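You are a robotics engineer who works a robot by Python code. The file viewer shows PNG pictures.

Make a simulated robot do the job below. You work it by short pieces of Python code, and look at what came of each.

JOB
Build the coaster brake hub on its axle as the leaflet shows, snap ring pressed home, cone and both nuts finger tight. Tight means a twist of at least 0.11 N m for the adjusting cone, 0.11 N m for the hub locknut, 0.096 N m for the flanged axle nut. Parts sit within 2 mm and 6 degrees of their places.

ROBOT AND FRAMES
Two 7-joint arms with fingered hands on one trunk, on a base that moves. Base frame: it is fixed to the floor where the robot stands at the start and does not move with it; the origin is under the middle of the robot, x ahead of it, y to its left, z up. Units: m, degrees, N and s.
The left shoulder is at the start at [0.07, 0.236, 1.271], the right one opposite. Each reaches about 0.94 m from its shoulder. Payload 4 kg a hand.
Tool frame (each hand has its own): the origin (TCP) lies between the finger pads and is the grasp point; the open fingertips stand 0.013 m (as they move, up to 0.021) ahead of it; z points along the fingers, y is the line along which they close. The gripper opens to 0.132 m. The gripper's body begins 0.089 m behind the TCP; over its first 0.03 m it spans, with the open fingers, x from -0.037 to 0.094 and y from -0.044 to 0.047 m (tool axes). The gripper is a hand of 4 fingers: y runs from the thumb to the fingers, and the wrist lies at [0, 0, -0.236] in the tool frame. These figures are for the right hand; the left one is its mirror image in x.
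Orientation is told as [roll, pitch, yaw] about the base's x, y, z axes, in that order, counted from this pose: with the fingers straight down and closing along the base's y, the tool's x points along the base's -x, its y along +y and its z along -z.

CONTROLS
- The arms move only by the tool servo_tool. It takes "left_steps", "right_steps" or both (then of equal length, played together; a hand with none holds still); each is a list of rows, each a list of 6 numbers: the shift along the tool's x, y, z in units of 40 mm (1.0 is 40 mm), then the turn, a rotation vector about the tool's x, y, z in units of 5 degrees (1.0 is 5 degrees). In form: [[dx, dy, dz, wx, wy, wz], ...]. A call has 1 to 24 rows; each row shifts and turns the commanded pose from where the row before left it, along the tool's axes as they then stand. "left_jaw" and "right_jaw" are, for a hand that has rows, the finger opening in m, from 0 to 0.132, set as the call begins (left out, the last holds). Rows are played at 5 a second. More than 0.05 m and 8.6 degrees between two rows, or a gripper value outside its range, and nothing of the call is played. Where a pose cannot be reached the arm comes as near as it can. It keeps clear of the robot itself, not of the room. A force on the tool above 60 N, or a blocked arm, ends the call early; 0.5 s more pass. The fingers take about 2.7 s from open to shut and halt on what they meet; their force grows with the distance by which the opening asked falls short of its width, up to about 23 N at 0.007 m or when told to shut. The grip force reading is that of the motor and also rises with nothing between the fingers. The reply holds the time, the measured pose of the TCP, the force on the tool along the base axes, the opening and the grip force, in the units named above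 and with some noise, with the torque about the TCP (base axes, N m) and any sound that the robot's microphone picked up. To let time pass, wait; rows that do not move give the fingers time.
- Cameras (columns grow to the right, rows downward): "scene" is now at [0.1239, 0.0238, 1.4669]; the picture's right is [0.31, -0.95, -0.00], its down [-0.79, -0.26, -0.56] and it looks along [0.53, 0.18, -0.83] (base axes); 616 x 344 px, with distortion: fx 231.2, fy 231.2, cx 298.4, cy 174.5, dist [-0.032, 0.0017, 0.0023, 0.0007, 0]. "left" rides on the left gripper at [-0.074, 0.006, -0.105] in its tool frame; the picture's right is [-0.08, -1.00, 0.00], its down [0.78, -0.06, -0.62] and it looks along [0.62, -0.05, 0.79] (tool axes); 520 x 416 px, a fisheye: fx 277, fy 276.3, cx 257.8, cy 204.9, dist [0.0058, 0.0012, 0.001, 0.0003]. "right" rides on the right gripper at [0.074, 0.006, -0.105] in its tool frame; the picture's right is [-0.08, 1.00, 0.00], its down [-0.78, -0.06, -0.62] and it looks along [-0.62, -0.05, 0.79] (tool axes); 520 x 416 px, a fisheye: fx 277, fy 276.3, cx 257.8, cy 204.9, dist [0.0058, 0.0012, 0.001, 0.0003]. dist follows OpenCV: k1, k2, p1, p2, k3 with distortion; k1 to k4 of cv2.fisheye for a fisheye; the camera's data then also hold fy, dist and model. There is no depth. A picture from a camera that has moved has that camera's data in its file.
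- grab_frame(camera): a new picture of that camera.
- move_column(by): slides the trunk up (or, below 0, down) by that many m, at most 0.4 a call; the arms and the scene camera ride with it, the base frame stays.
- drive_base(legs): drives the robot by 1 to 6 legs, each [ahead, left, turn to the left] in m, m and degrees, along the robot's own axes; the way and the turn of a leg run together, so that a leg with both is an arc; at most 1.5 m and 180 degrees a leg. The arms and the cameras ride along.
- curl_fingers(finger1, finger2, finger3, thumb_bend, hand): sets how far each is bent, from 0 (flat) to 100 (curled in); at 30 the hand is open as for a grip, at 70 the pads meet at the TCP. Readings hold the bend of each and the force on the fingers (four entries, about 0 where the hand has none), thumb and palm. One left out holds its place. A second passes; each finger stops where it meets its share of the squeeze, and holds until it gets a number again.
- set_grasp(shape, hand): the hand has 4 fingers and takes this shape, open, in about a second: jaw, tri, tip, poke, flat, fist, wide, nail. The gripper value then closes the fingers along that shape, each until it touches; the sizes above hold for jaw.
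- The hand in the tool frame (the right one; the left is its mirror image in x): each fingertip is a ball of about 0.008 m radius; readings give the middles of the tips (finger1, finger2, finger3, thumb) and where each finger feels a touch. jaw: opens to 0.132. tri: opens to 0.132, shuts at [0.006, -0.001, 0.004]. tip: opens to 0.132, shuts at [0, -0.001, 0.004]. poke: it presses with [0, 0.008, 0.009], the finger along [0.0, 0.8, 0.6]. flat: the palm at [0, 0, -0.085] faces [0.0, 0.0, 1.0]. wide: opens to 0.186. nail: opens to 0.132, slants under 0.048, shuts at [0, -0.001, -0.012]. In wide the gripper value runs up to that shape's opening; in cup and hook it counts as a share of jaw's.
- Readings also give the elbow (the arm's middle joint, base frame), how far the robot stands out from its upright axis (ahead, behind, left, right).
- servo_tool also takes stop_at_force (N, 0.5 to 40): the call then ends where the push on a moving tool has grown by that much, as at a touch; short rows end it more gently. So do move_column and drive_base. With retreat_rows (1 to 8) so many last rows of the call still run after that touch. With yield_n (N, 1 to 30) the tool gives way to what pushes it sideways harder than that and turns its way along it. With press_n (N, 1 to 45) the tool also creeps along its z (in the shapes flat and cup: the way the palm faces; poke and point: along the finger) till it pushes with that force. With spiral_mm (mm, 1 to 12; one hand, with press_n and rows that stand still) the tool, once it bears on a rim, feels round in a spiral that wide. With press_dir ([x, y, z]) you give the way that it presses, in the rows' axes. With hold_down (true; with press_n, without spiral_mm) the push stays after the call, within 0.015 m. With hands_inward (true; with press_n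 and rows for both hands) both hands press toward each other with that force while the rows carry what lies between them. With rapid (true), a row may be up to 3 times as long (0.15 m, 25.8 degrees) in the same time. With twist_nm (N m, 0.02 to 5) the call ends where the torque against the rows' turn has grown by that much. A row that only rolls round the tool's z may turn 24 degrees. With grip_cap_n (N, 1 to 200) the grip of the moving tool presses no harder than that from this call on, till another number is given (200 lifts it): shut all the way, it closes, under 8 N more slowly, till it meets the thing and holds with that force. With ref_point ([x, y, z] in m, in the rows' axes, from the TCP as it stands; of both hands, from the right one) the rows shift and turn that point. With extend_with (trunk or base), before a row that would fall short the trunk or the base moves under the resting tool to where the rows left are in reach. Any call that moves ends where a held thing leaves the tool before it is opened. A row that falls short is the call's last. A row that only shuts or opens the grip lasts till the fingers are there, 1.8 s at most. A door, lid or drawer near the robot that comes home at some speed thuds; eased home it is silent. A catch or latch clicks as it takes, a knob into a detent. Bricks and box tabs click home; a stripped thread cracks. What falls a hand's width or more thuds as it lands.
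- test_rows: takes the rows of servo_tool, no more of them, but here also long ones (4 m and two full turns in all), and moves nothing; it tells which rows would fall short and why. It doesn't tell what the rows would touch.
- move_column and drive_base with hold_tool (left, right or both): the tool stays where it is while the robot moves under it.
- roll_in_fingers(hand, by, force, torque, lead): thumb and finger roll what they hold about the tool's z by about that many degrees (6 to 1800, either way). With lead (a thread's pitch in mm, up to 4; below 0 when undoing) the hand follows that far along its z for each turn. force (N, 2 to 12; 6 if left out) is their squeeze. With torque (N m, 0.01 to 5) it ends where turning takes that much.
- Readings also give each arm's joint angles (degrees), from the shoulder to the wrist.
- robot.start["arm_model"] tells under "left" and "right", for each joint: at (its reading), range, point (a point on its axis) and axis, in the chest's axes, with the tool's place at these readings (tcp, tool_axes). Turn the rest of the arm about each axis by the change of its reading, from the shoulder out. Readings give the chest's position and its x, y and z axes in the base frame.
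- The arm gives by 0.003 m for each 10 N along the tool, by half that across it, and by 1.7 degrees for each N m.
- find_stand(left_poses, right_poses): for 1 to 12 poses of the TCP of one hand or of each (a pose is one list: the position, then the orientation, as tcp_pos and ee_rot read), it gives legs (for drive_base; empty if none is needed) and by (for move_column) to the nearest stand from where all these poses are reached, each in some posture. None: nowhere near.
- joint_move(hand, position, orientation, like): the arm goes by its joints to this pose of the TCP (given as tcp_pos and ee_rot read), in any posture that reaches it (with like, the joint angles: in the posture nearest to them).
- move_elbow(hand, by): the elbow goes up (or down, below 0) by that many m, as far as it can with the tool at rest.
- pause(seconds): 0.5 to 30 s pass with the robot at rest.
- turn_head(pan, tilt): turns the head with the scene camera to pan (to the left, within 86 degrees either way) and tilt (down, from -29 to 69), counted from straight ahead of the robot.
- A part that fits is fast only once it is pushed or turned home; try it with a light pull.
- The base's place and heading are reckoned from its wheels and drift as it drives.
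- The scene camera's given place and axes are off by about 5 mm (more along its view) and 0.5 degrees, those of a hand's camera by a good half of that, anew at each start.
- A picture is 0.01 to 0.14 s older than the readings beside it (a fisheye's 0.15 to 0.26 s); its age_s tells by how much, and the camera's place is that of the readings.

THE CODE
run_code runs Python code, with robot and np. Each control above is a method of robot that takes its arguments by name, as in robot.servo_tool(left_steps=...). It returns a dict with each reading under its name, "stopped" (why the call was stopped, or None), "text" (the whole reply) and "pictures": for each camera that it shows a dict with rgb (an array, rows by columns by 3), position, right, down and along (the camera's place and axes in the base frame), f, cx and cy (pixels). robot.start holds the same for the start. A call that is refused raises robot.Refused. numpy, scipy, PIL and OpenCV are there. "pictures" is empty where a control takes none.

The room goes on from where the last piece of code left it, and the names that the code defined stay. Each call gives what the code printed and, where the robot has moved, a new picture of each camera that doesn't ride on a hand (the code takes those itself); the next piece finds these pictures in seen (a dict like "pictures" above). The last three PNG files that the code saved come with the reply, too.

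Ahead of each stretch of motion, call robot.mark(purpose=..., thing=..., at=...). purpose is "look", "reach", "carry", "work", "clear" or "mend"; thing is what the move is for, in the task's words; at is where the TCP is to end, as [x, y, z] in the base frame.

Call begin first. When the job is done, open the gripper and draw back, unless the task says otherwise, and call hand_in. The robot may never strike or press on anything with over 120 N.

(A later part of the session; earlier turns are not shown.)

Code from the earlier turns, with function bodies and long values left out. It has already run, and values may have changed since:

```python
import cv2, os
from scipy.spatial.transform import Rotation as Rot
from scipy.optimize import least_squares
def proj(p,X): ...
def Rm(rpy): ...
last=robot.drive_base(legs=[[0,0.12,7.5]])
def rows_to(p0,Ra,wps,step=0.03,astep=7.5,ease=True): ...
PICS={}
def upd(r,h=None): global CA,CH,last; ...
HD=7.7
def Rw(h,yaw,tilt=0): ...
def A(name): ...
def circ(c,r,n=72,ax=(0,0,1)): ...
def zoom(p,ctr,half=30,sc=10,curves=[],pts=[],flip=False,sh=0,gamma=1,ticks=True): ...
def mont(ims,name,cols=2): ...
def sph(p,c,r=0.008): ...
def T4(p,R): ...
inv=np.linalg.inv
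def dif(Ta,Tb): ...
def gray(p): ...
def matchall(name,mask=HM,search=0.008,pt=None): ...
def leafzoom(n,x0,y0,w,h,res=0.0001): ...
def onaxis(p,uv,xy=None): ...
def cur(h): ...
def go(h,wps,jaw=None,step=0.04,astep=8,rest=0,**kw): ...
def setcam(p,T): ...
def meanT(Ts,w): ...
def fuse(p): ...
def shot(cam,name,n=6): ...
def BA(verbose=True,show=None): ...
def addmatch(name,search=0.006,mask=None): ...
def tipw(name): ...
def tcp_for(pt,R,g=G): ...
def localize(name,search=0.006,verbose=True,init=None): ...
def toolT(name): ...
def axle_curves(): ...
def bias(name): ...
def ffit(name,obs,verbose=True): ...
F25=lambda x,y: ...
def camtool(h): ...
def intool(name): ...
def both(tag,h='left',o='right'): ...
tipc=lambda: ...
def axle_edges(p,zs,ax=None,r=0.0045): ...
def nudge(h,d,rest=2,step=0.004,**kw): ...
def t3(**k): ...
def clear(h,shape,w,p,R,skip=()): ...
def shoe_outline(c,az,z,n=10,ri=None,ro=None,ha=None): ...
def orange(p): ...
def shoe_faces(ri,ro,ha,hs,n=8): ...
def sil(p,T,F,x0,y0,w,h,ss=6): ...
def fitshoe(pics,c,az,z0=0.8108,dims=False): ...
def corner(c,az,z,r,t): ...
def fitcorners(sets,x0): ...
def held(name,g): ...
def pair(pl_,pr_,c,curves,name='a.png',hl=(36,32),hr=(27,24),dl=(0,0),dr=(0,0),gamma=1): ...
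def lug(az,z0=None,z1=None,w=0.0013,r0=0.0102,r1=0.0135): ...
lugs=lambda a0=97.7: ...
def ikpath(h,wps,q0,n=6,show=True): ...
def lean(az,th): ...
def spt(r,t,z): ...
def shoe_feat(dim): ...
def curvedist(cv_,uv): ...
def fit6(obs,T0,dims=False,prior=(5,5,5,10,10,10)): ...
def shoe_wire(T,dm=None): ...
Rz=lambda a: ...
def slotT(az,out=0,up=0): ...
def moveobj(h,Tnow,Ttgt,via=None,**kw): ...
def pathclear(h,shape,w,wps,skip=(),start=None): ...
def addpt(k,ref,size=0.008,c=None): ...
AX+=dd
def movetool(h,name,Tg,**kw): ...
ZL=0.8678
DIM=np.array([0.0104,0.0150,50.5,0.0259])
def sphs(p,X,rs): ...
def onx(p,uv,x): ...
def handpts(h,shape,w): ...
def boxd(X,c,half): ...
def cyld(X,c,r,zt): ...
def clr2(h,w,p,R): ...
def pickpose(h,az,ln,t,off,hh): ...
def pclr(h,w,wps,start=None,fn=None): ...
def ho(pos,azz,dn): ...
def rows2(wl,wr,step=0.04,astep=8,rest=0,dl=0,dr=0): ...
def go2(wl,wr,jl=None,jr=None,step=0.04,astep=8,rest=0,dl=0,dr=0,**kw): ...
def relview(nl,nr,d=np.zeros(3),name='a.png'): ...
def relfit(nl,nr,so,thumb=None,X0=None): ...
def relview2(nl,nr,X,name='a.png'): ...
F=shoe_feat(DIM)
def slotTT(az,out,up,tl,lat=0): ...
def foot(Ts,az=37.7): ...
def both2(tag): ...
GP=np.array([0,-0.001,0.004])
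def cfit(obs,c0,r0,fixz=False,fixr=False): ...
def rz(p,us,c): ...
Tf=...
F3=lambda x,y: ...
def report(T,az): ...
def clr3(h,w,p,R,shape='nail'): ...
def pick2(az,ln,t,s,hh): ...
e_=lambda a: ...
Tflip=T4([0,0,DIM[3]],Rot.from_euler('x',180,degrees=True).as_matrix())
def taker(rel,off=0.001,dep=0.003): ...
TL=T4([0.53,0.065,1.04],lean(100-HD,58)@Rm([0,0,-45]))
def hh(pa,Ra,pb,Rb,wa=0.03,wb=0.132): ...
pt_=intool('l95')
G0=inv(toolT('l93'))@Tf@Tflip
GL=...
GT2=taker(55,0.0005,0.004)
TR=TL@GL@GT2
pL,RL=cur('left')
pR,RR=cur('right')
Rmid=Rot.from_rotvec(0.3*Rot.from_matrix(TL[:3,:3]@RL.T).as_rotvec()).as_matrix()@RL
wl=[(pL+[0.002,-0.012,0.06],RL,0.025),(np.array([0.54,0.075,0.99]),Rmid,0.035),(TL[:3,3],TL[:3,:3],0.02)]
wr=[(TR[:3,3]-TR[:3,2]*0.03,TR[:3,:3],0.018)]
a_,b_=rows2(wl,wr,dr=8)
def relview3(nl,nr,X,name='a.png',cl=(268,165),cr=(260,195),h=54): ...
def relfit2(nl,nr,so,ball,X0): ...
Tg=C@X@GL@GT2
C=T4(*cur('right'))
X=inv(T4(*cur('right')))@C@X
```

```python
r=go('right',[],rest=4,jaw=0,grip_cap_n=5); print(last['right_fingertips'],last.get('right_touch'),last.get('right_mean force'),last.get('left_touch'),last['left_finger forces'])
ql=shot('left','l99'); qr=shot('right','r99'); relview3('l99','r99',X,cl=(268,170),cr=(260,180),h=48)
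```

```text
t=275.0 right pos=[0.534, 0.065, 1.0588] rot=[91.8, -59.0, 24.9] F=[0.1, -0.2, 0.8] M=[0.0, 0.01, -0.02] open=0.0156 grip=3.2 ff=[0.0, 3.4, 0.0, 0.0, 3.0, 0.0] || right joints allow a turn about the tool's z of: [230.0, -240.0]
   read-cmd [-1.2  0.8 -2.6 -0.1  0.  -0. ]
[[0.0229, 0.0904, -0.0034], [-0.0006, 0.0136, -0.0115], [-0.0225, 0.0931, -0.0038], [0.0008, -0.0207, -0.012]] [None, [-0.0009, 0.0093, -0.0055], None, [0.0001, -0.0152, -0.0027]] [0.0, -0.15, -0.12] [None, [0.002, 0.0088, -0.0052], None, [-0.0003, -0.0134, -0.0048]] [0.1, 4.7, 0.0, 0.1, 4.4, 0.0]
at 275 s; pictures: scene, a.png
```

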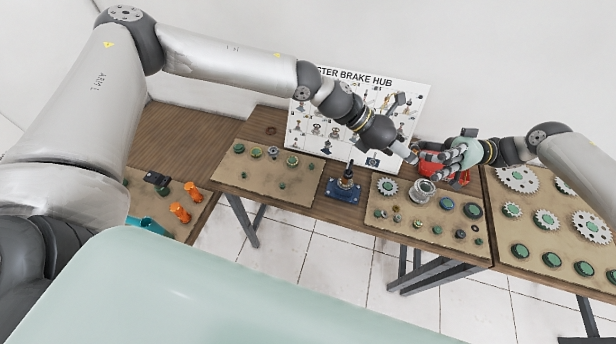

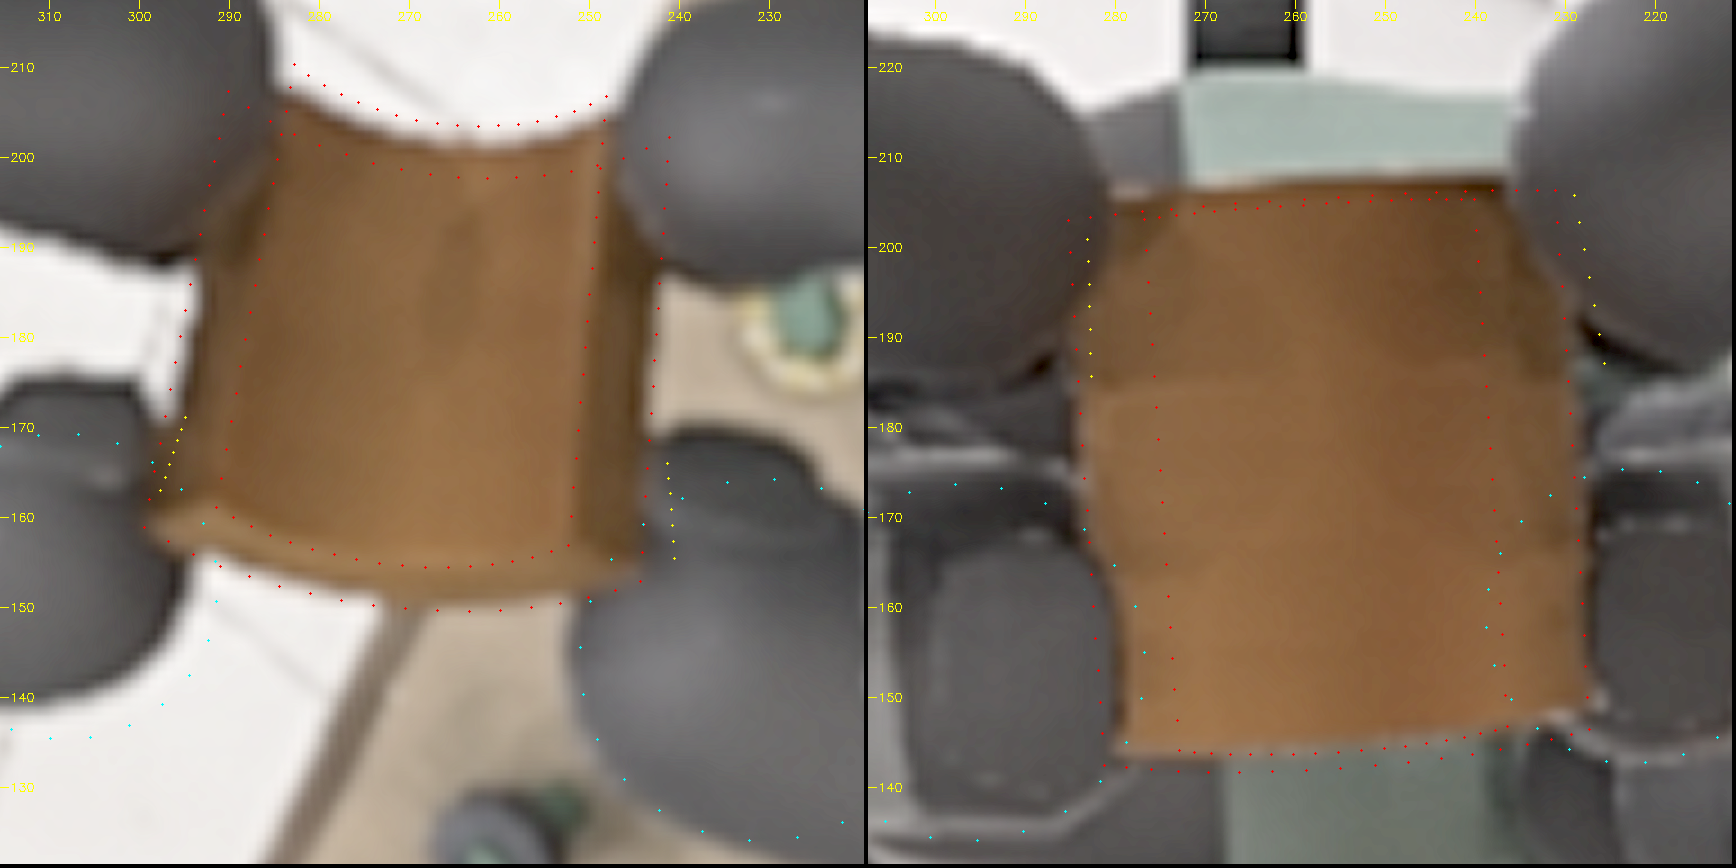

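```python
pL,RL=cur('left')
robot.mark(purpose='clear',thing='fallen brake shoe',at=list(map(float,pL-RL[:,2]*0.03)))
go('left',[],jaw=0.03,rest=2); print(last.get('right_touch'),last['right_finger forces'])
go('left',[(pL-RL[:,2]*0.028,RL,0.01)],rest=2); print(last.get('right_touch'),last['right_finger forces'],last['right_opening'])
ql=shot('left','l100'); qr=shot('right','r100')
Sx=X@GL; b=intool('r100')
mont([zoom(ql,(268,140),(48,48),9,flip=True,sh=.7,gamma=.7),zoom(b,(258,178),(42,42),10,[shoe_wire(Sx)],flip=True,sh=.7,gamma=.7)],'a.png')
```

```text
t=276.6 left pos=[0.5305, 0.0643, 1.042] rot=[-42.8, -44.0, -26.9] F=[0.3, -0.3, -0.1] M=[0.02, -0.01, -0.01] open=0.03 grip=0.2 ff=[0.1, 0.1, 0.1, 0.0, 0.0, 0.0] || left joints allow a turn about the tool's z of: [40.0, -350.0]
   read-cmd [ 0.5 -0.7  2.  -0.2  0.1  0. ]
[None, [0.0006, 0.009, -0.004], None, [0.0002, -0.0158, -0.0025]] [0.0, 2.9, 0.1, 0.1, 3.0, 0.0]
t=277.7 left pos=[0.5272, 0.0893, 1.0553] rot=[-42.8, -44.0, -26.9] F=[0.3, 0.9, 0.3] M=[-0.01, -0.01, 0.02] open=0.0301 grip=0.1 ff=[0.1, 0.0, 0.1, 0.0, 0.1, 0.0] || left joints allow a turn about the tool's z of: [30.0, -350.0]
   read-cmd [ 1.3  0.9  0.5 -0.2  0.1  0. ]
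[None, [0.001, 0.0092, -0.0042], None, [-0.0001, -0.0149, -0.0029]] [0.0, 2.9, 0.1, 0.1, 2.9, 0.0] 0.0148
at 278 s; pictures: scene, a.png
```

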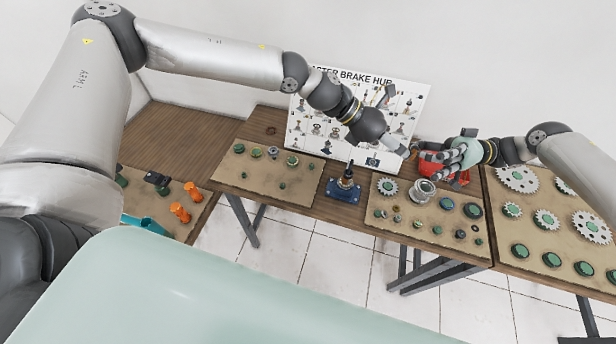

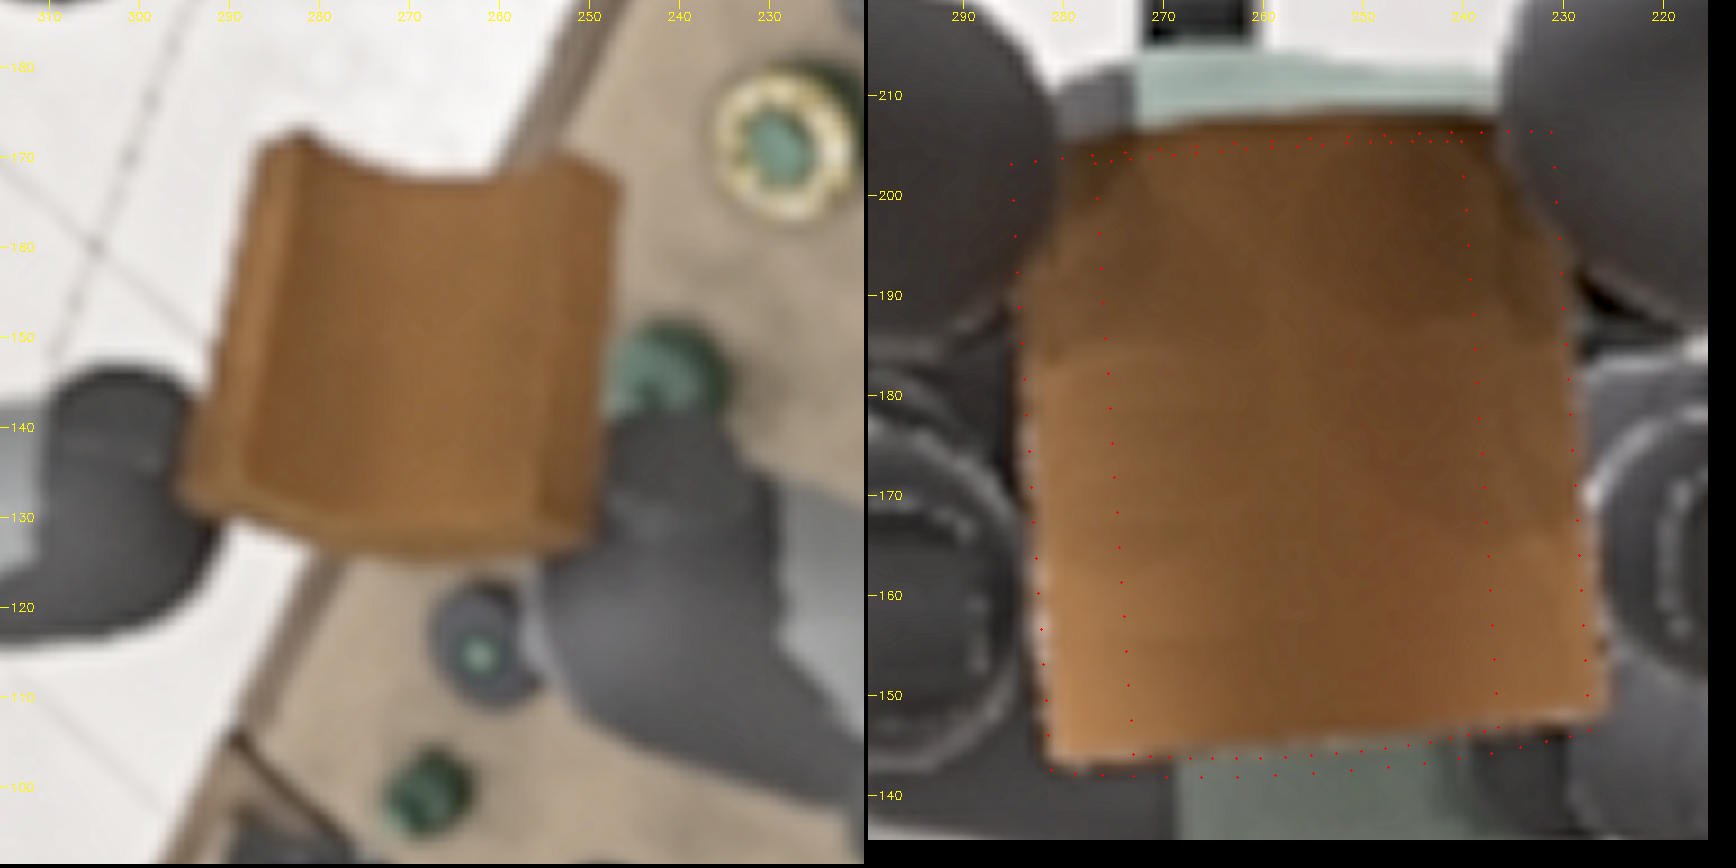

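```python
X2=inv(PICS['r100']['cmd'])@PICS['l100']['cmd']@inv(PICS['l99']['cmd'])@PICS['r99']['cmd']@X
a=intool('l100'); aR=dict(a); aR['position']=(X2@np.r_[a['position'],1])[:3]
for k in ('right','down','along'): aR[k]=X2[:3,:3]@a[k]
obsR=[('bo-',(281.3,142.5)),('bo+',(225.3,148.5)),('bo',(255,145)),('to',(258,208)),('to',(272,206.5)),('to',(243,208.7)),('vo-',(284.5,185)),('vo+',(228.3,180))]
G4,_=fit6([(b,obsR)],Sx,prior=(1,1,1,4,15,6))
print('corner lines in tool frame');
for s_ in '+-':
    L_=F['vo'+s_]@G4[:3,:3].T+G4[:3,3]; i=np.argmin(abs(L_[:,0])); print(s_,L_[i].round(4),'below top',round((119-i)/119*25.9,1))
print('lean',np.degrees(np.arccos(-G4[2,2])), 'world up of shoe',cur('right')[1]@G4[:3,2])
qr2=shot('right','r101'); ql2=shot('left','l101'); print(np.abs(qr2['rgb'].astype(float)-qr['rgb'])[140:210,225:285].mean())
mont([zoom(ql2,(268,145),(36,36),12,[shoe_wire(inv(X2)@G4)],flip=True,sh=.7,gamma=.6),zoom(intool('r101'),(258,178),(42,42),10,[shoe_wire(G4)],flip=True,sh=.7,gamma=.7)],'a.png')
```

```text
fit [ 0.51 -0.05  0.8   1.61 -9.37 -1.89] rms px 0.4 sd [0.65 0.28 0.1  0.74 2.56 5.37]
corner lines in tool frame
+ [-0.0001 -0.0135 -0.003 ] below top 5.4
- [ 0.      0.0096 -0.0025] below top 5.0
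lean 64.53925698899351 world up of shoe [ 0.5878 -0.2034  0.783 ]
1.9734920634920634
at 278 s; pictures: a.png
```

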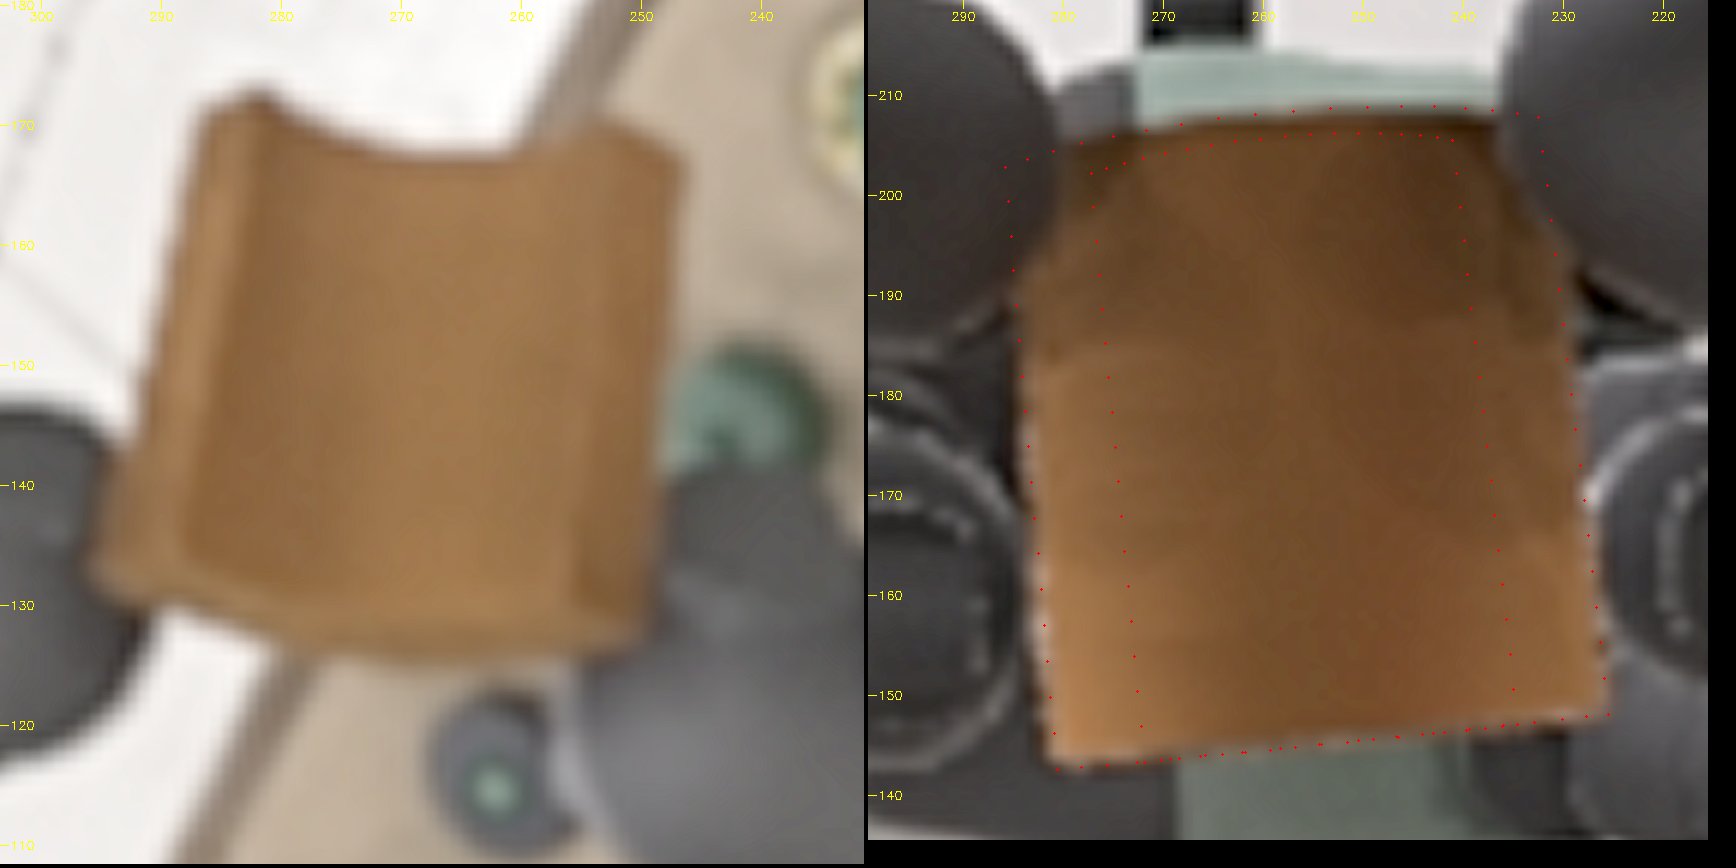

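```python
Rs_=cur('right')[1]@G4[:3,:3]; print('gravity tilt about pinch axis',np.degrees(np.arctan2(-Rs_[2,0],Rs_[2,2])))
Tins=slotTT(277.7,0,0.001,3)@inv(G4); print(Tins.round(3),clr3('right',0.015,Tins[:3,3],Tins[:3,:3]))
o_=e_(277.7); pL,RL=cur('left'); pR,RR=cur('right')
wr=[(Tins[:3,3]+o_*0.10+[0,0,0.11],Rot.from_rotvec(0.6*Rot.from_matrix(Tins[:3,:3]@RR.T).as_rotvec()).as_matrix()@RR,0.015),(Tins[:3,3]+o_*0.08+[0,0,0.055],Tins[:3,:3],0.012)]
Rc=Rw('left',92,0); pc_=tcp_for(np.r_[AX[:2],0.9035],Rc,GP)-np.array([0.002,0.0003,-0.0005])
wl1=[(np.array([0.52,0.16,1.06]),lean(100-HD,28)@Rm([0,0,-5]),0.03),(np.array([0.52,0.195,1.03]),Rw('left',55,4),0.03)]
wl2=[(pc_+[0,0,0.085],Rc,0.02),(pc_+[0,0,0.02],Rc,0.02),(pc_,Rc,0.007)]
ft=lambda h,w,p,R:clr3(h,w,p,R,'tip')
pclr('left',0.03,wl1,fn=clr3); pclr('left',0.05,wl2,start=wl1[-1][:2],fn=ft); print('R'); pclr('right',0.015,wr,fn=clr3)
print(hh(pc_,Rc,*wr[-1][:2],0.05,0.015),hh(pc_+[0,0,0.045],Rc,Tins[:3,3],Tins[:3,:3],0.028,0.033),hh(pc_+[0,0,0.045],Rc,Tins[:3,3]+o_*0.02+[0,0,0.008],Tins[:3,:3],0.028,0.015))
ikpath('right',[(pR,RR)]+[w[:2] for w in wr]+[(Tins[:3,3],Tins[:3,:3])],last['right_joint angles']); ikpath('left',[(pL,RL)]+[w[:2] for w in wl1+wl2],last['left_joint angles'])
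a_,b_=rows2(wl1,wr,astep=8.4); print(len(a_),len(rows_to(pR,RR,wr)),robot.test_rows(left_steps=a_,right_steps=b_)['text'][:100])
```

```text
gravity tilt about pinch axis 25.746147020624154
[[ 0.029 -0.988 -0.151  0.521]
 [-0.382 -0.151  0.912  0.185]
 [-0.924  0.031 -0.382  0.889]
 [ 0.     0.     0.     1.   ]] {'leaf': 98.1, 'arm': 31.6, 'mat': 29.6, 'plate': 67.4, 'block': 33.6, 'axle': -0.3, 'sprocket': 10.2, 'shell': 42.4, 'pegS': 30.8, 'swash': 25.4, 'nut': 28.2, 'fnut': 31.3, 'sret': 73.5, 'pegE': 124.0}
{}
{}
{'axle': 22.6}
{'axle': 11.4}
{'axle': 4.5}
R
{}
{'shell': 17.6}
58.8 30.8 23.8
   [0.535 0.086 0.999] [ 73.  53. -93.  86. -30.  58. -31.] 0.0 38 [ 0.35 -0.33  1.2 ]
   [0.532 0.105 0.944] [ 67.  54. -89.  93. -29.  40. -42.] 0.0 38 [ 0.34 -0.34  1.18]
   [0.521 0.185 0.889] [ 61.  43. -88.  87. -27.  33. -43.] 0.0 38 [ 0.36 -0.28  1.13]
   [0.52 0.16 1.06] [ 113.   26. -109.  103.  -47.   22. -107.] 0.0 25 [0.32 0.53 1.38]
   [0.52  0.195 1.03 ] [ 121.    7. -122.   91.  -58.   33.  -40.] 0.0 25 [0.33 0.42 1.43]
   [0.519 0.192 0.993] [ 118.    4. -122.   91.  -59.   27.   -2.] 0.0 25 [0.35 0.4  1.41]
   [0.519 0.192 0.928] [ 109.    4. -122.   89.  -60.   19.   -3.] 0.0 24 [0.37 0.41 1.36]
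   [0.519 0.192 0.908] [ 106.    4. -122.   87.  -60.   17.   -4.] 0.0 24 [0.37 0.4  1.35]
15 10 every row is in reach
left fingertips at the last pose, as now bent (base frame): [[0.439, 0.263, 1.
at 278 s; pictures: scene
```

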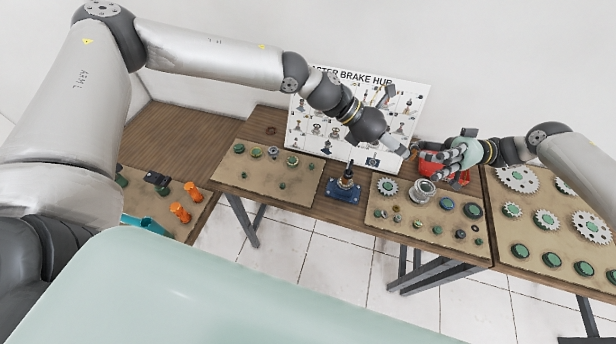

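```python
robot.mark(purpose='mend',thing='clutch cone, to lift it for the fallen shoe',at=list(map(float,pc_)))
go2(wl1,wr,astep=8.4,dr=4); print(last.get('right_touch'))
upd(robot.set_grasp(shape='tip',hand='left'),'left')
go('left',wl2,jaw=0.048,astep=8.4,rest=2); print(last.get('right_touch'),last['right_opening'])
shot('left','l102'); shot('right','r102'); pl_=localize('l102'); pr_=localize('r102')
print(held('l102',GP)-np.r_[AX[:2],0])
cvs=[circ(np.r_[AX[:2],ZL+DIM[3]],0.015,60),circ(np.r_[AX[:2],ZL],0.015,60),circ(np.r_[AX[:2],0.9087],0.0145,40)]
pair(pl_,pr_,np.r_[AX[:2],0.893],cvs,hl=(62,48),hr=(36,28),gamma=.7)
b=intool('r102'); mont([zoom(b,(258,178),(42,42),10,[shoe_wire(G4)],flip=True,sh=.7,gamma=.7),cv2.resize(pr_['rgb'],None,fx=2,fy=2)[::-1,::-1]],'b.png')
```

```text
t=281.2 left pos=[0.5206, 0.1931, 1.0306] rot=[-0.1, 4.0, 62.9] F=[0.3, 1.0, 0.4] M=[-0.01, -0.02, -0.02] open=0.0301 grip=0.0 ff=[0.1, 0.1, 0.0, 0.0, 0.0, 0.0] || left joints allow a turn about the tool's z of: [150.0, -220.0] | right joints allow a turn about the tool's z of: [240.0, -160.0]
t=281.2 right pos=[0.5313, 0.1041, 0.9402] rot=[4.8, -67.1, 94.4] F=[-0.8, 0.2, 0.2] M=[0.04, -0.01, 0.0] open=0.0147 grip=3.2 ff=[0.1, 2.8, 0.0, 0.1, 2.9, 0.1] || left joints allow a turn about the tool's z of: [150.0, -220.0] | right joints allow a turn about the tool's z of: [240.0, -160.0]
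   read-cmd left [ 0.6 -1.9  0.6 -0.  -0.1  0.2]
   read-cmd right [-0.7 -1.2 -3.3 -0.4  0.   0.2]
[None, [0.0016, 0.0086, -0.0026], None, [0.0007, -0.0134, -0.0029]]
t=282.1 left pos=[0.5199, 0.193, 1.0305] rot=[-0.2, 3.9, 62.7] F=[-0.2, -0.2, 0.2] M=[0.0, 0.01, -0.01] open=0.1266 grip=0.1 ff=[0.0, 0.0, 0.0, 0.0, 0.0, 0.0] 
t=285.0 left pos=[0.5202, 0.1914, 0.9096] rot=[0.3, 0.1, 99.8] F=[0.2, 1.0, -0.2] M=[-0.01, 0.01, 0.04] open=0.047 grip=0.0 ff=[0.0, 0.0, 0.0, 0.0, 0.0, 0.0] || left joints allow a turn about the tool's z of: [180.0, -180.0]
   read-cmd [ 1.  -1.1  1.6 -0.1  0.3  0.1]
[None, [0.0009, 0.0092, -0.0045], None, [-0.0005, -0.0145, -0.0033]] 0.0153
l102 13 [ 0.91  0.36  0.16 -0.08  0.04  0.05] +- [0.12 0.17 0.25 0.07 0.08 0.05] med 0.07
r102 29 [-0.76 -0.15 -1.86 -0.24 -0.18  0.  ] +- [0.18 0.19 0.23 0.04 0.05 0.05] med 0.08
[-0.0007 -0.0005  0.9048]
at 285 s; pictures: scene, a.png
```

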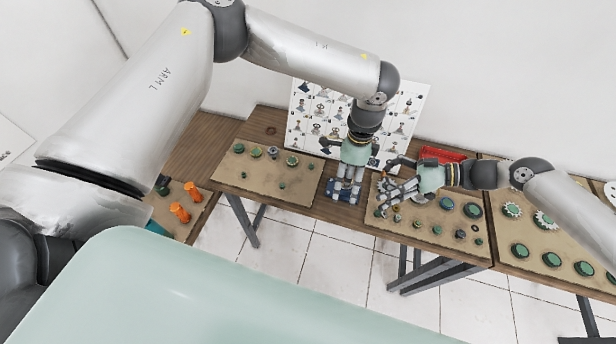

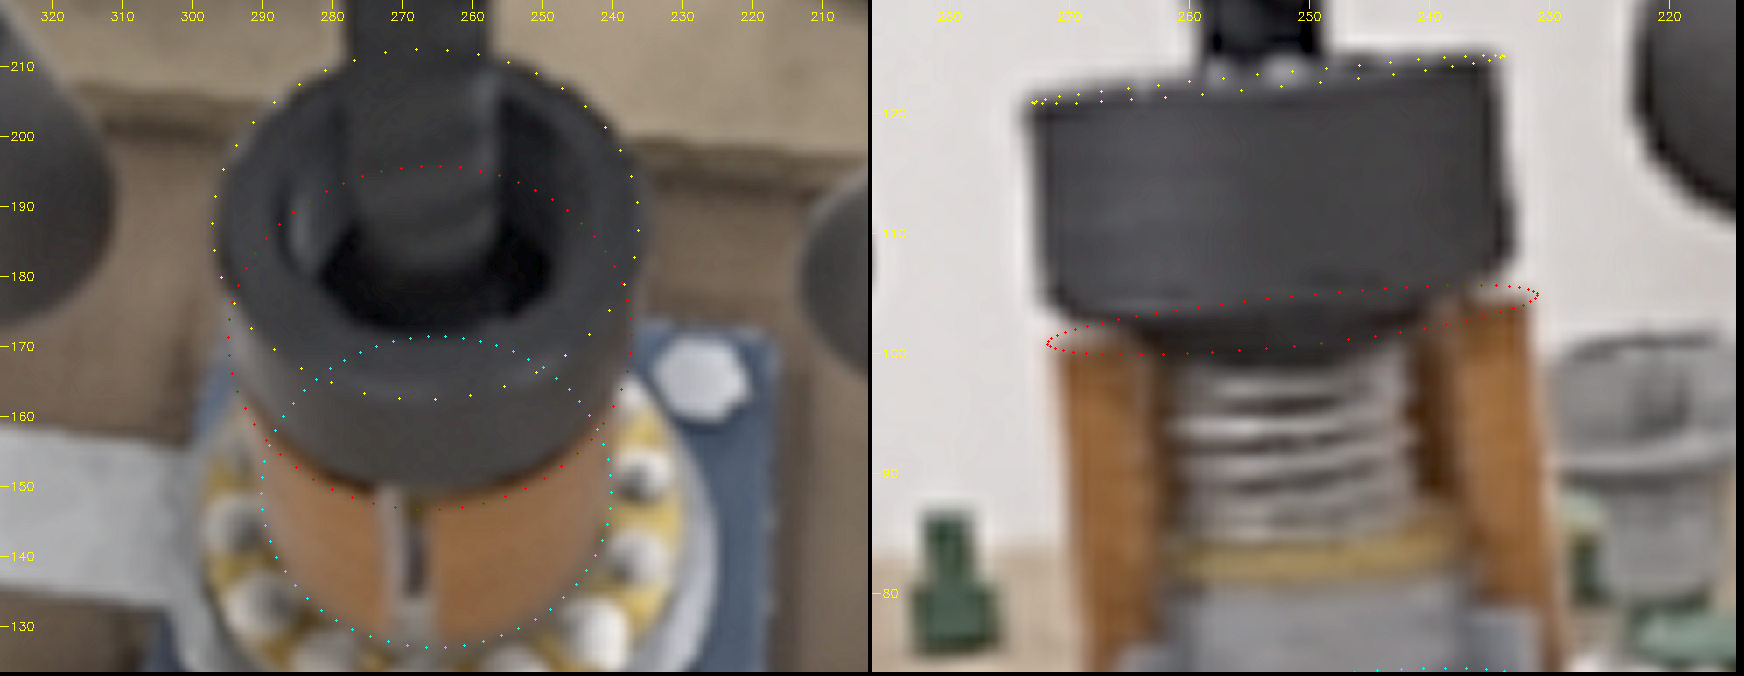

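```python
go('left',[],rest=3,jaw=0,grip_cap_n=7); print(last.get('left_touch'),last.get('left_mean force'))
if last['left_finger forces'][1]>2:
    nudge('left',[0.0004,0.0003,0.045],rest=0,step=0.008)
    Tg=slotTT(277.7,0.012,0.005,3)@inv(G4)
    robot.mark(purpose='carry',thing='fallen brake shoe',at=list(map(float,Tins[:3,3])))
    movetool('right','r102',Tg,via=[o_*0.025+[0,0,0.018]],step=0.006,rest=2); print(last.get('right_touch'),last['right_opening'])
    shot('left','l103'); shot('right','r103'); pl_=localize('l103'); pr_=localize('r103')
    Ts=toolT('r103')@G4; print(foot(Ts,277.7))
    pair(pl_,pr_,np.r_[AX[:2]+o_[:2]*0.01,0.885],[shoe_wire(Ts)]+cvs[:2],hl=(44,44),hr=(48,48),gamma=.7)
```

```text
t=287.1 left pos=[0.5206, 0.1915, 0.9095] rot=[0.2, 0.1, 99.8] F=[1.0, 1.0, -0.2] M=[0.03, -0.01, 0.03] open=0.0264 grip=6.6 ff=[0.0, 5.3, 0.0, 0.1, 6.9, 0.0] || left joints allow a turn about the tool's z of: [180.0, -180.0]
   read-cmd [ 1.4 -1.   1.5 -0.1  0.2  0.1]
[None, [0.0012, 0.0131, 0.0053], None, [-0.0004, -0.0153, 0.0032]] [0.88, 0.09, 0.23]
t=288.8 left pos=[0.5211, 0.1928, 0.9528] rot=[0.1, 0.2, 99.8] F=[1.9, 0.2, -0.6] M=[0.01, 0.03, -0.01] open=0.0264 grip=6.8 ff=[0.0, 5.8, 0.0, 0.0, 6.9, 0.1] || left joints allow a turn about the tool's z of: [180.0, -180.0]
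   read-cmd [ 1.5  0.  -0.2 -0.2  0.1  0.1]
t=291.8 right pos=[0.5238, 0.1726, 0.8933] rot=[5.5, -67.6, 93.7] F=[0.9, -0.4, 0.1] M=[0.04, 0.01, -0.03] open=0.0153 grip=3.6 ff=[0.1, 2.3, 0.0, 0.0, 2.3, 0.0] || right joints allow a turn about the tool's z of: [240.0, -160.0]
   read-cmd [-0.1 -0.7 -2.3 -0.2  0.2  0.2]
[None, [0.0012, 0.0087, -0.0049], None, [-0.0003, -0.0153, -0.0026]] 0.0153
l103 22 [ 0.74  0.14 -0.26 -0.06  0.05  0.05] +- [0.15 0.2  0.2  0.06 0.07 0.05] med 0.09
r103 22 [-0.5   0.36 -2.09 -0.08 -0.06  0.12] +- [0.2  0.2  0.22 0.04 0.06 0.06] med 0.10
[11.4  0.5  4.9 -0.1  3.2  0.1]
at 292 s; pictures: scene, a.png
```

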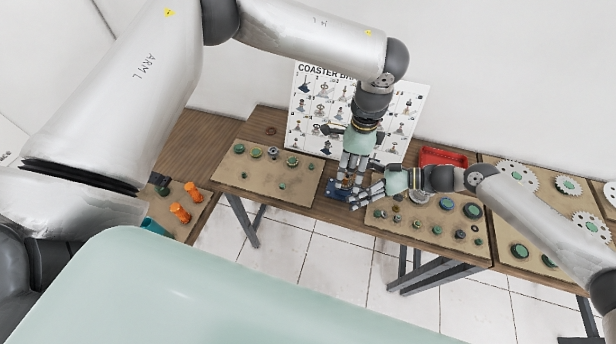

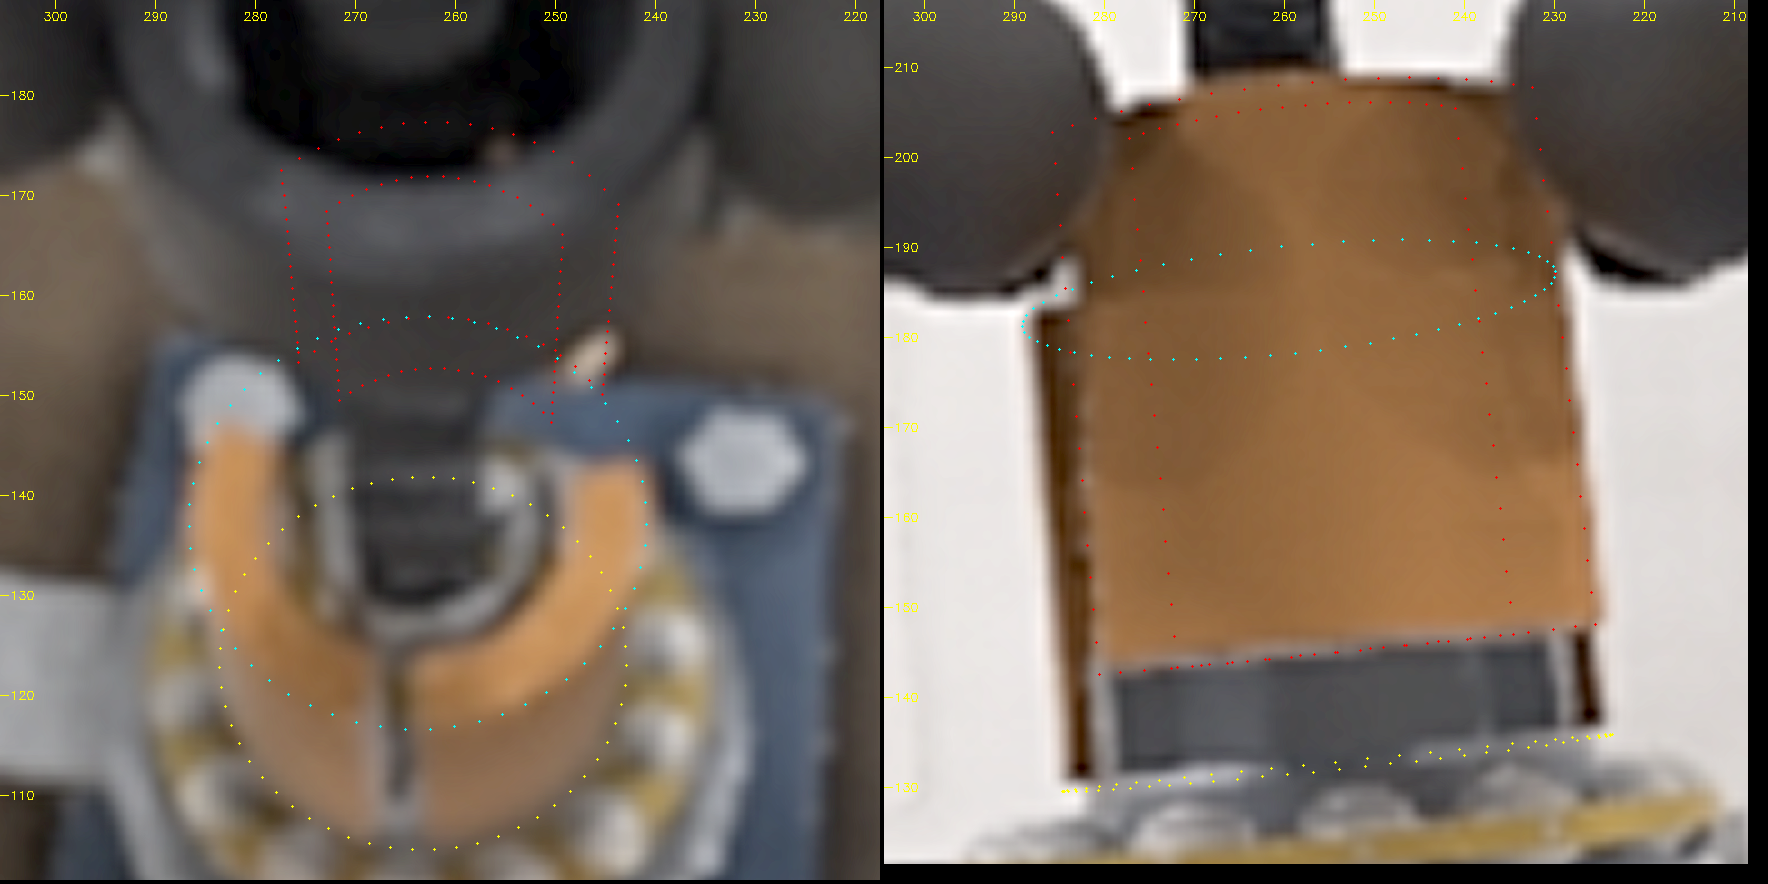

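```python
lat_=Rz(277.7)@np.array([0,1.,0])
nudge('right',-o_*0.0065+[0,0,-0.0028]-lat_*0.0003,rest=2,step=0.002); print(last.get('right_touch'),last['right_opening'])
shot('left','l104'); shot('right','r104'); pl_=localize('l104'); pr_=localize('r104')
Ts=toolT('r104')@G4; print(foot(Ts,277.7))
pair(pl_,pr_,np.r_[AX[:2]+o_[:2]*0.008,0.885],[shoe_wire(Ts)],hl=(31,31),hr=(48,48),gamma=.6)
```

```text
t=293.1 right pos=[0.5227, 0.1794, 0.8903] rot=[5.4, -67.6, 93.7] F=[-0.2, 0.1, 0.5] M=[0.03, -0.01, 0.03] open=0.0153 grip=3.6 ff=[0.0, 2.3, 0.1, 0.1, 2.3, 0.0] || right joints allow a turn about the tool's z of: [240.0, -160.0]
   read-cmd [-0.1 -0.3 -2.5 -0.2  0.1  0.1]
[None, [0.0011, 0.0087, -0.0043], None, [-0.0017, -0.0151, -0.0034]] 0.0153
l104 22 [ 0.82  0.19 -0.18 -0.07  0.07  0.03] +- [0.15 0.2  0.2  0.06 0.07 0.05] med 0.09
r104 20 [-0.25  0.08 -2.13 -0.13 -0.05  0.12] +- [0.21 0.23 0.24 0.05 0.06 0.06] med 0.09
[ 5.2  0.5  2.2 -0.2  3.2  0.1]
at 293 s; pictures: scene, a.png
```

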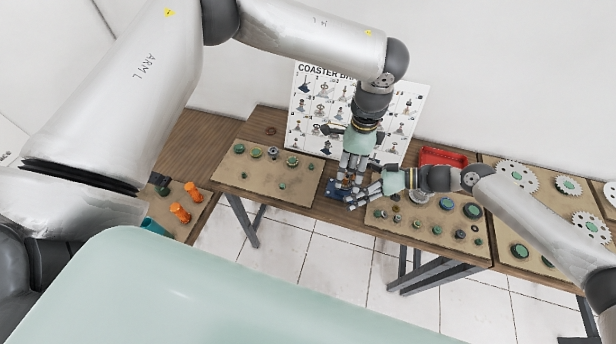

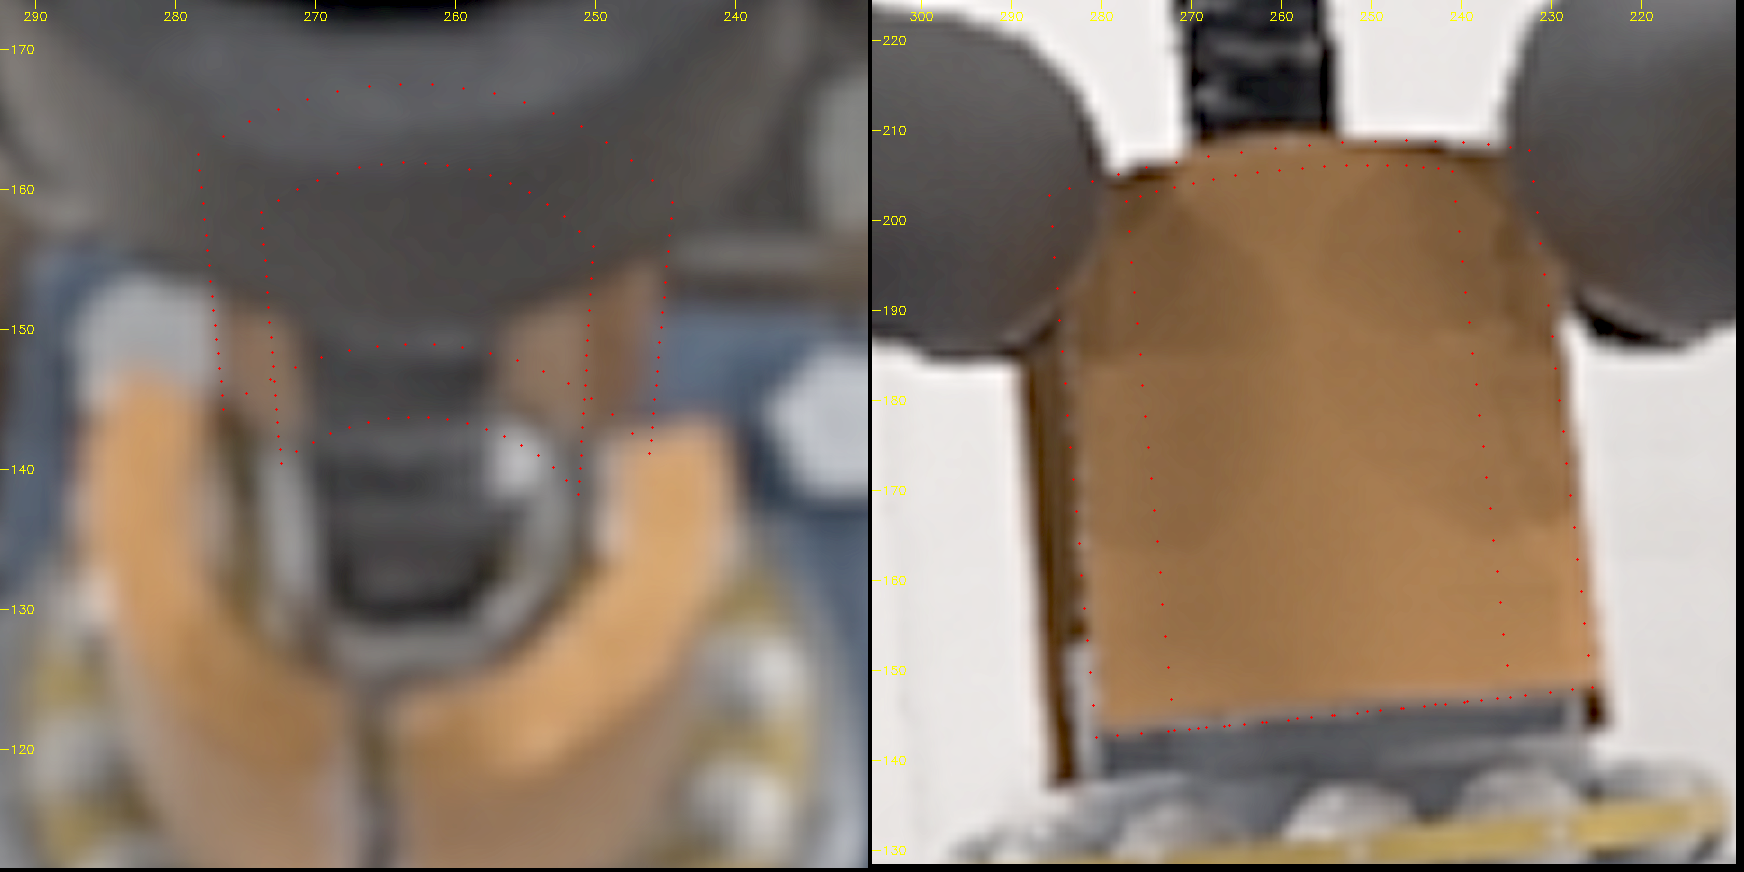

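```python
nudge('right',-o_*0.004+[0,0,-0.0009]-lat_*0.0007,rest=2,step=0.0014); print(last.get('right_touch'),last['right_opening'])
shot('left','l105'); shot('right','r105'); pl_=localize('l105'); pr_=localize('r105')
Ts=toolT('r105')@G4; print(foot(Ts,277.7))
pair(pl_,pr_,np.r_[AX[:2]+o_[:2]*0.008,0.885],[shoe_wire(Ts)],hl=(31,31),hr=(48,48),gamma=.6)
```

```text
t=294.2 right pos=[0.5217, 0.1834, 0.8898] rot=[5.4, -67.6, 93.7] F=[1.0, 0.1, 0.7] M=[-0.01, 0.02, 0.0] open=0.0153 grip=3.0 ff=[0.0, 2.3, 0.0, 0.0, 2.3, 0.0] || right joints allow a turn about the tool's z of: [240.0, -160.0]
   read-cmd [ 0.2 -0.2 -2.1 -0.2  0.1  0.1]
[None, [0.0014, 0.008, -0.0039], None, [-0.0005, -0.015, -0.0031]] 0.0153
l105 22 [ 0.8   0.15 -0.15 -0.07  0.07  0.04] +- [0.15 0.2  0.2  0.06 0.07 0.05] med 0.09
r105 21 [-0.11  0.53 -1.53 -0.1  -0.09  0.13] +- [0.21 0.23 0.23 0.05 0.06 0.06] med 0.09
[ 0.6  0.2  2.  -0.1  3.2  0.1]
at 294 s; pictures: scene, a.png
```

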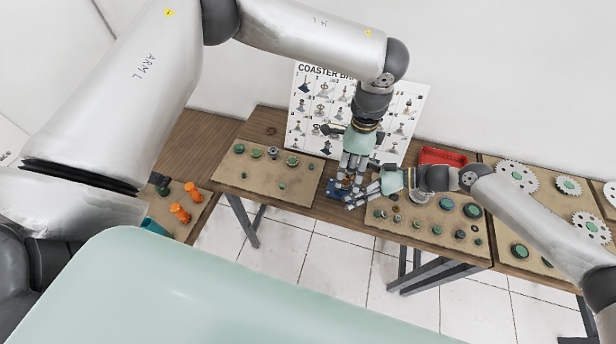

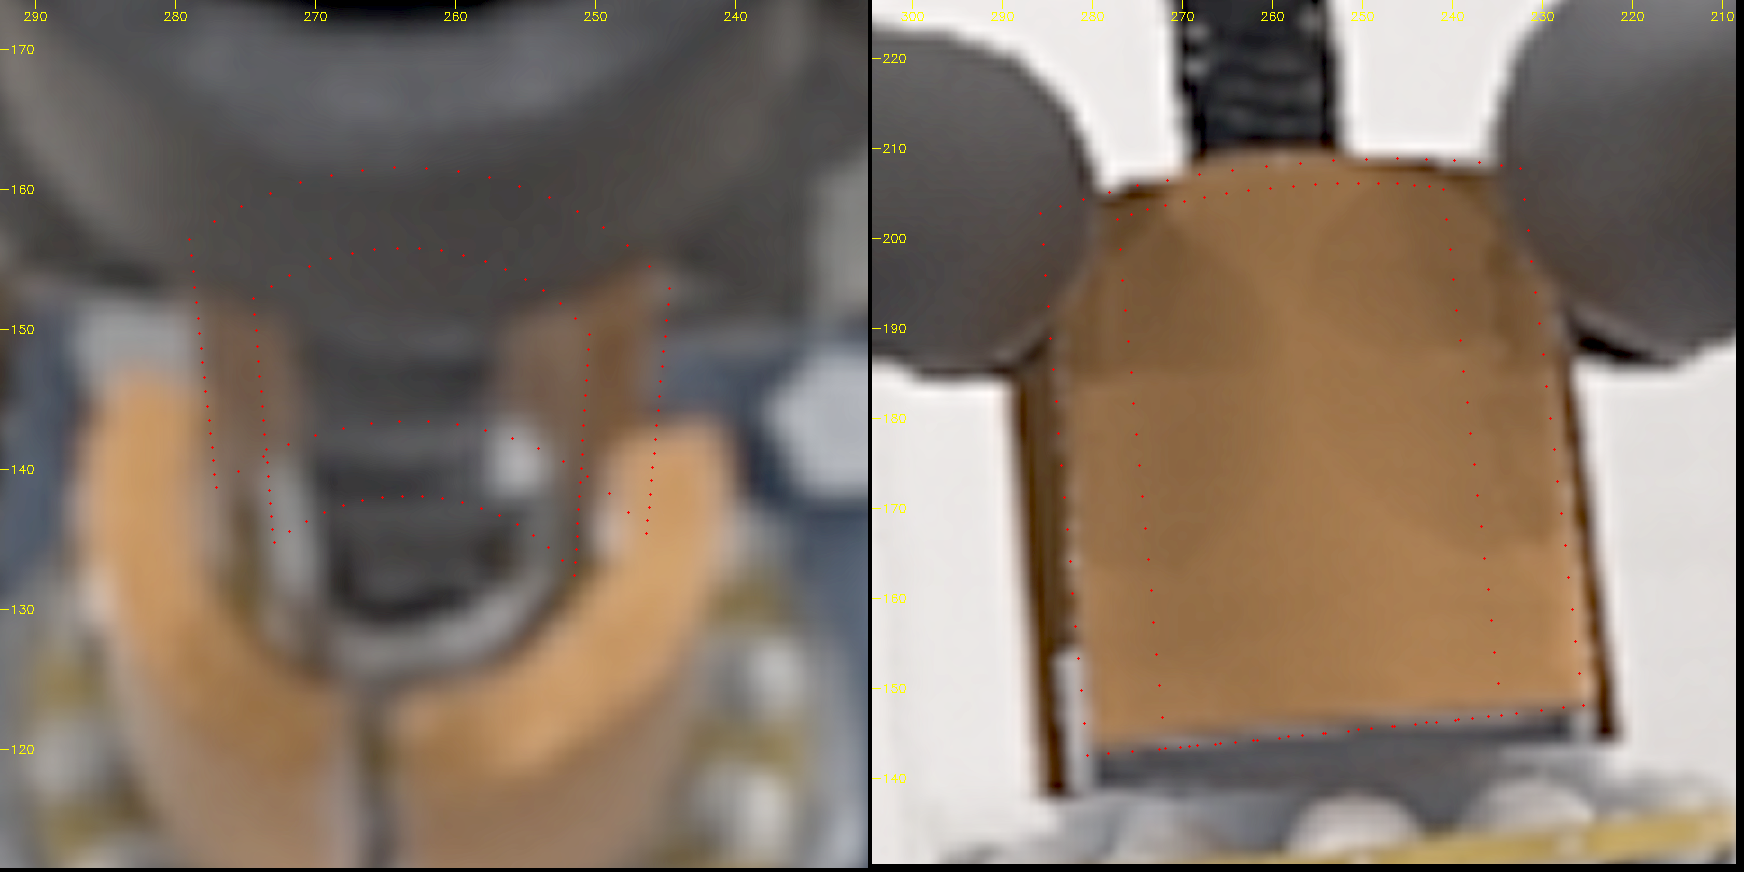

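```python
T=toolT('r105'); tp=PICS['r105']['tips']
def nailpts(tp,z=-0.0028):
    o=[]
    for i,sg,w,fr in ((3,1,0.006,0.0057),(1,-1,0.005,0.0049)):
        y0=tp[i][1]+sg*fr
        for a_ in np.linspace(0,np.pi/2,5):
            for sx in (-1,1): o.append([sx*(w-0.0025+0.0025*np.sin(a_)),y0-sg*0.0025*(1-np.cos(a_)),z,1])
        for d_ in np.linspace(0.003,0.009,5):
            for sx in (-1,1): o.append([sx*w,y0-sg*d_,z,1])
    return np.array(o)
N_=(nailpts(tp)@T.T)[:,:3]; B_=tp[[1,3]]@T[:3,:3].T+T[:3,3]
ims=[zoom(x,(262,150),(44,22),20,[N_,sphs(x,B_,[0.0075,0.009]),shoe_wire(slotT(37.7))[:36],shoe_wire(slotT(157.7))[:36]] if i else [],flip=True,sh=.7,gamma=.6) for i,x in enumerate((A('l104'),pl_))]
mont(ims,'a.png',1); print((N_[[0,1,8,9,20,21,28,29]]-np.r_[AX[:2],ZL])@Rz(277.7)*1000)
```

```text
[[  9.7193  13.6333  25.5089]
 [ 12.3792  13.47    19.036 ]
 [  8.7213  16.1898  27.7379]
 [ 13.281   15.9098  16.6415]
 [ 10.5743 -11.0719  25.4021]
 [ 12.4742 -11.1886  20.7786]
 [  9.6724 -13.5118  27.7966]
 [ 13.4722 -13.7451  18.5496]]
at 294 s; pictures: a.png
```

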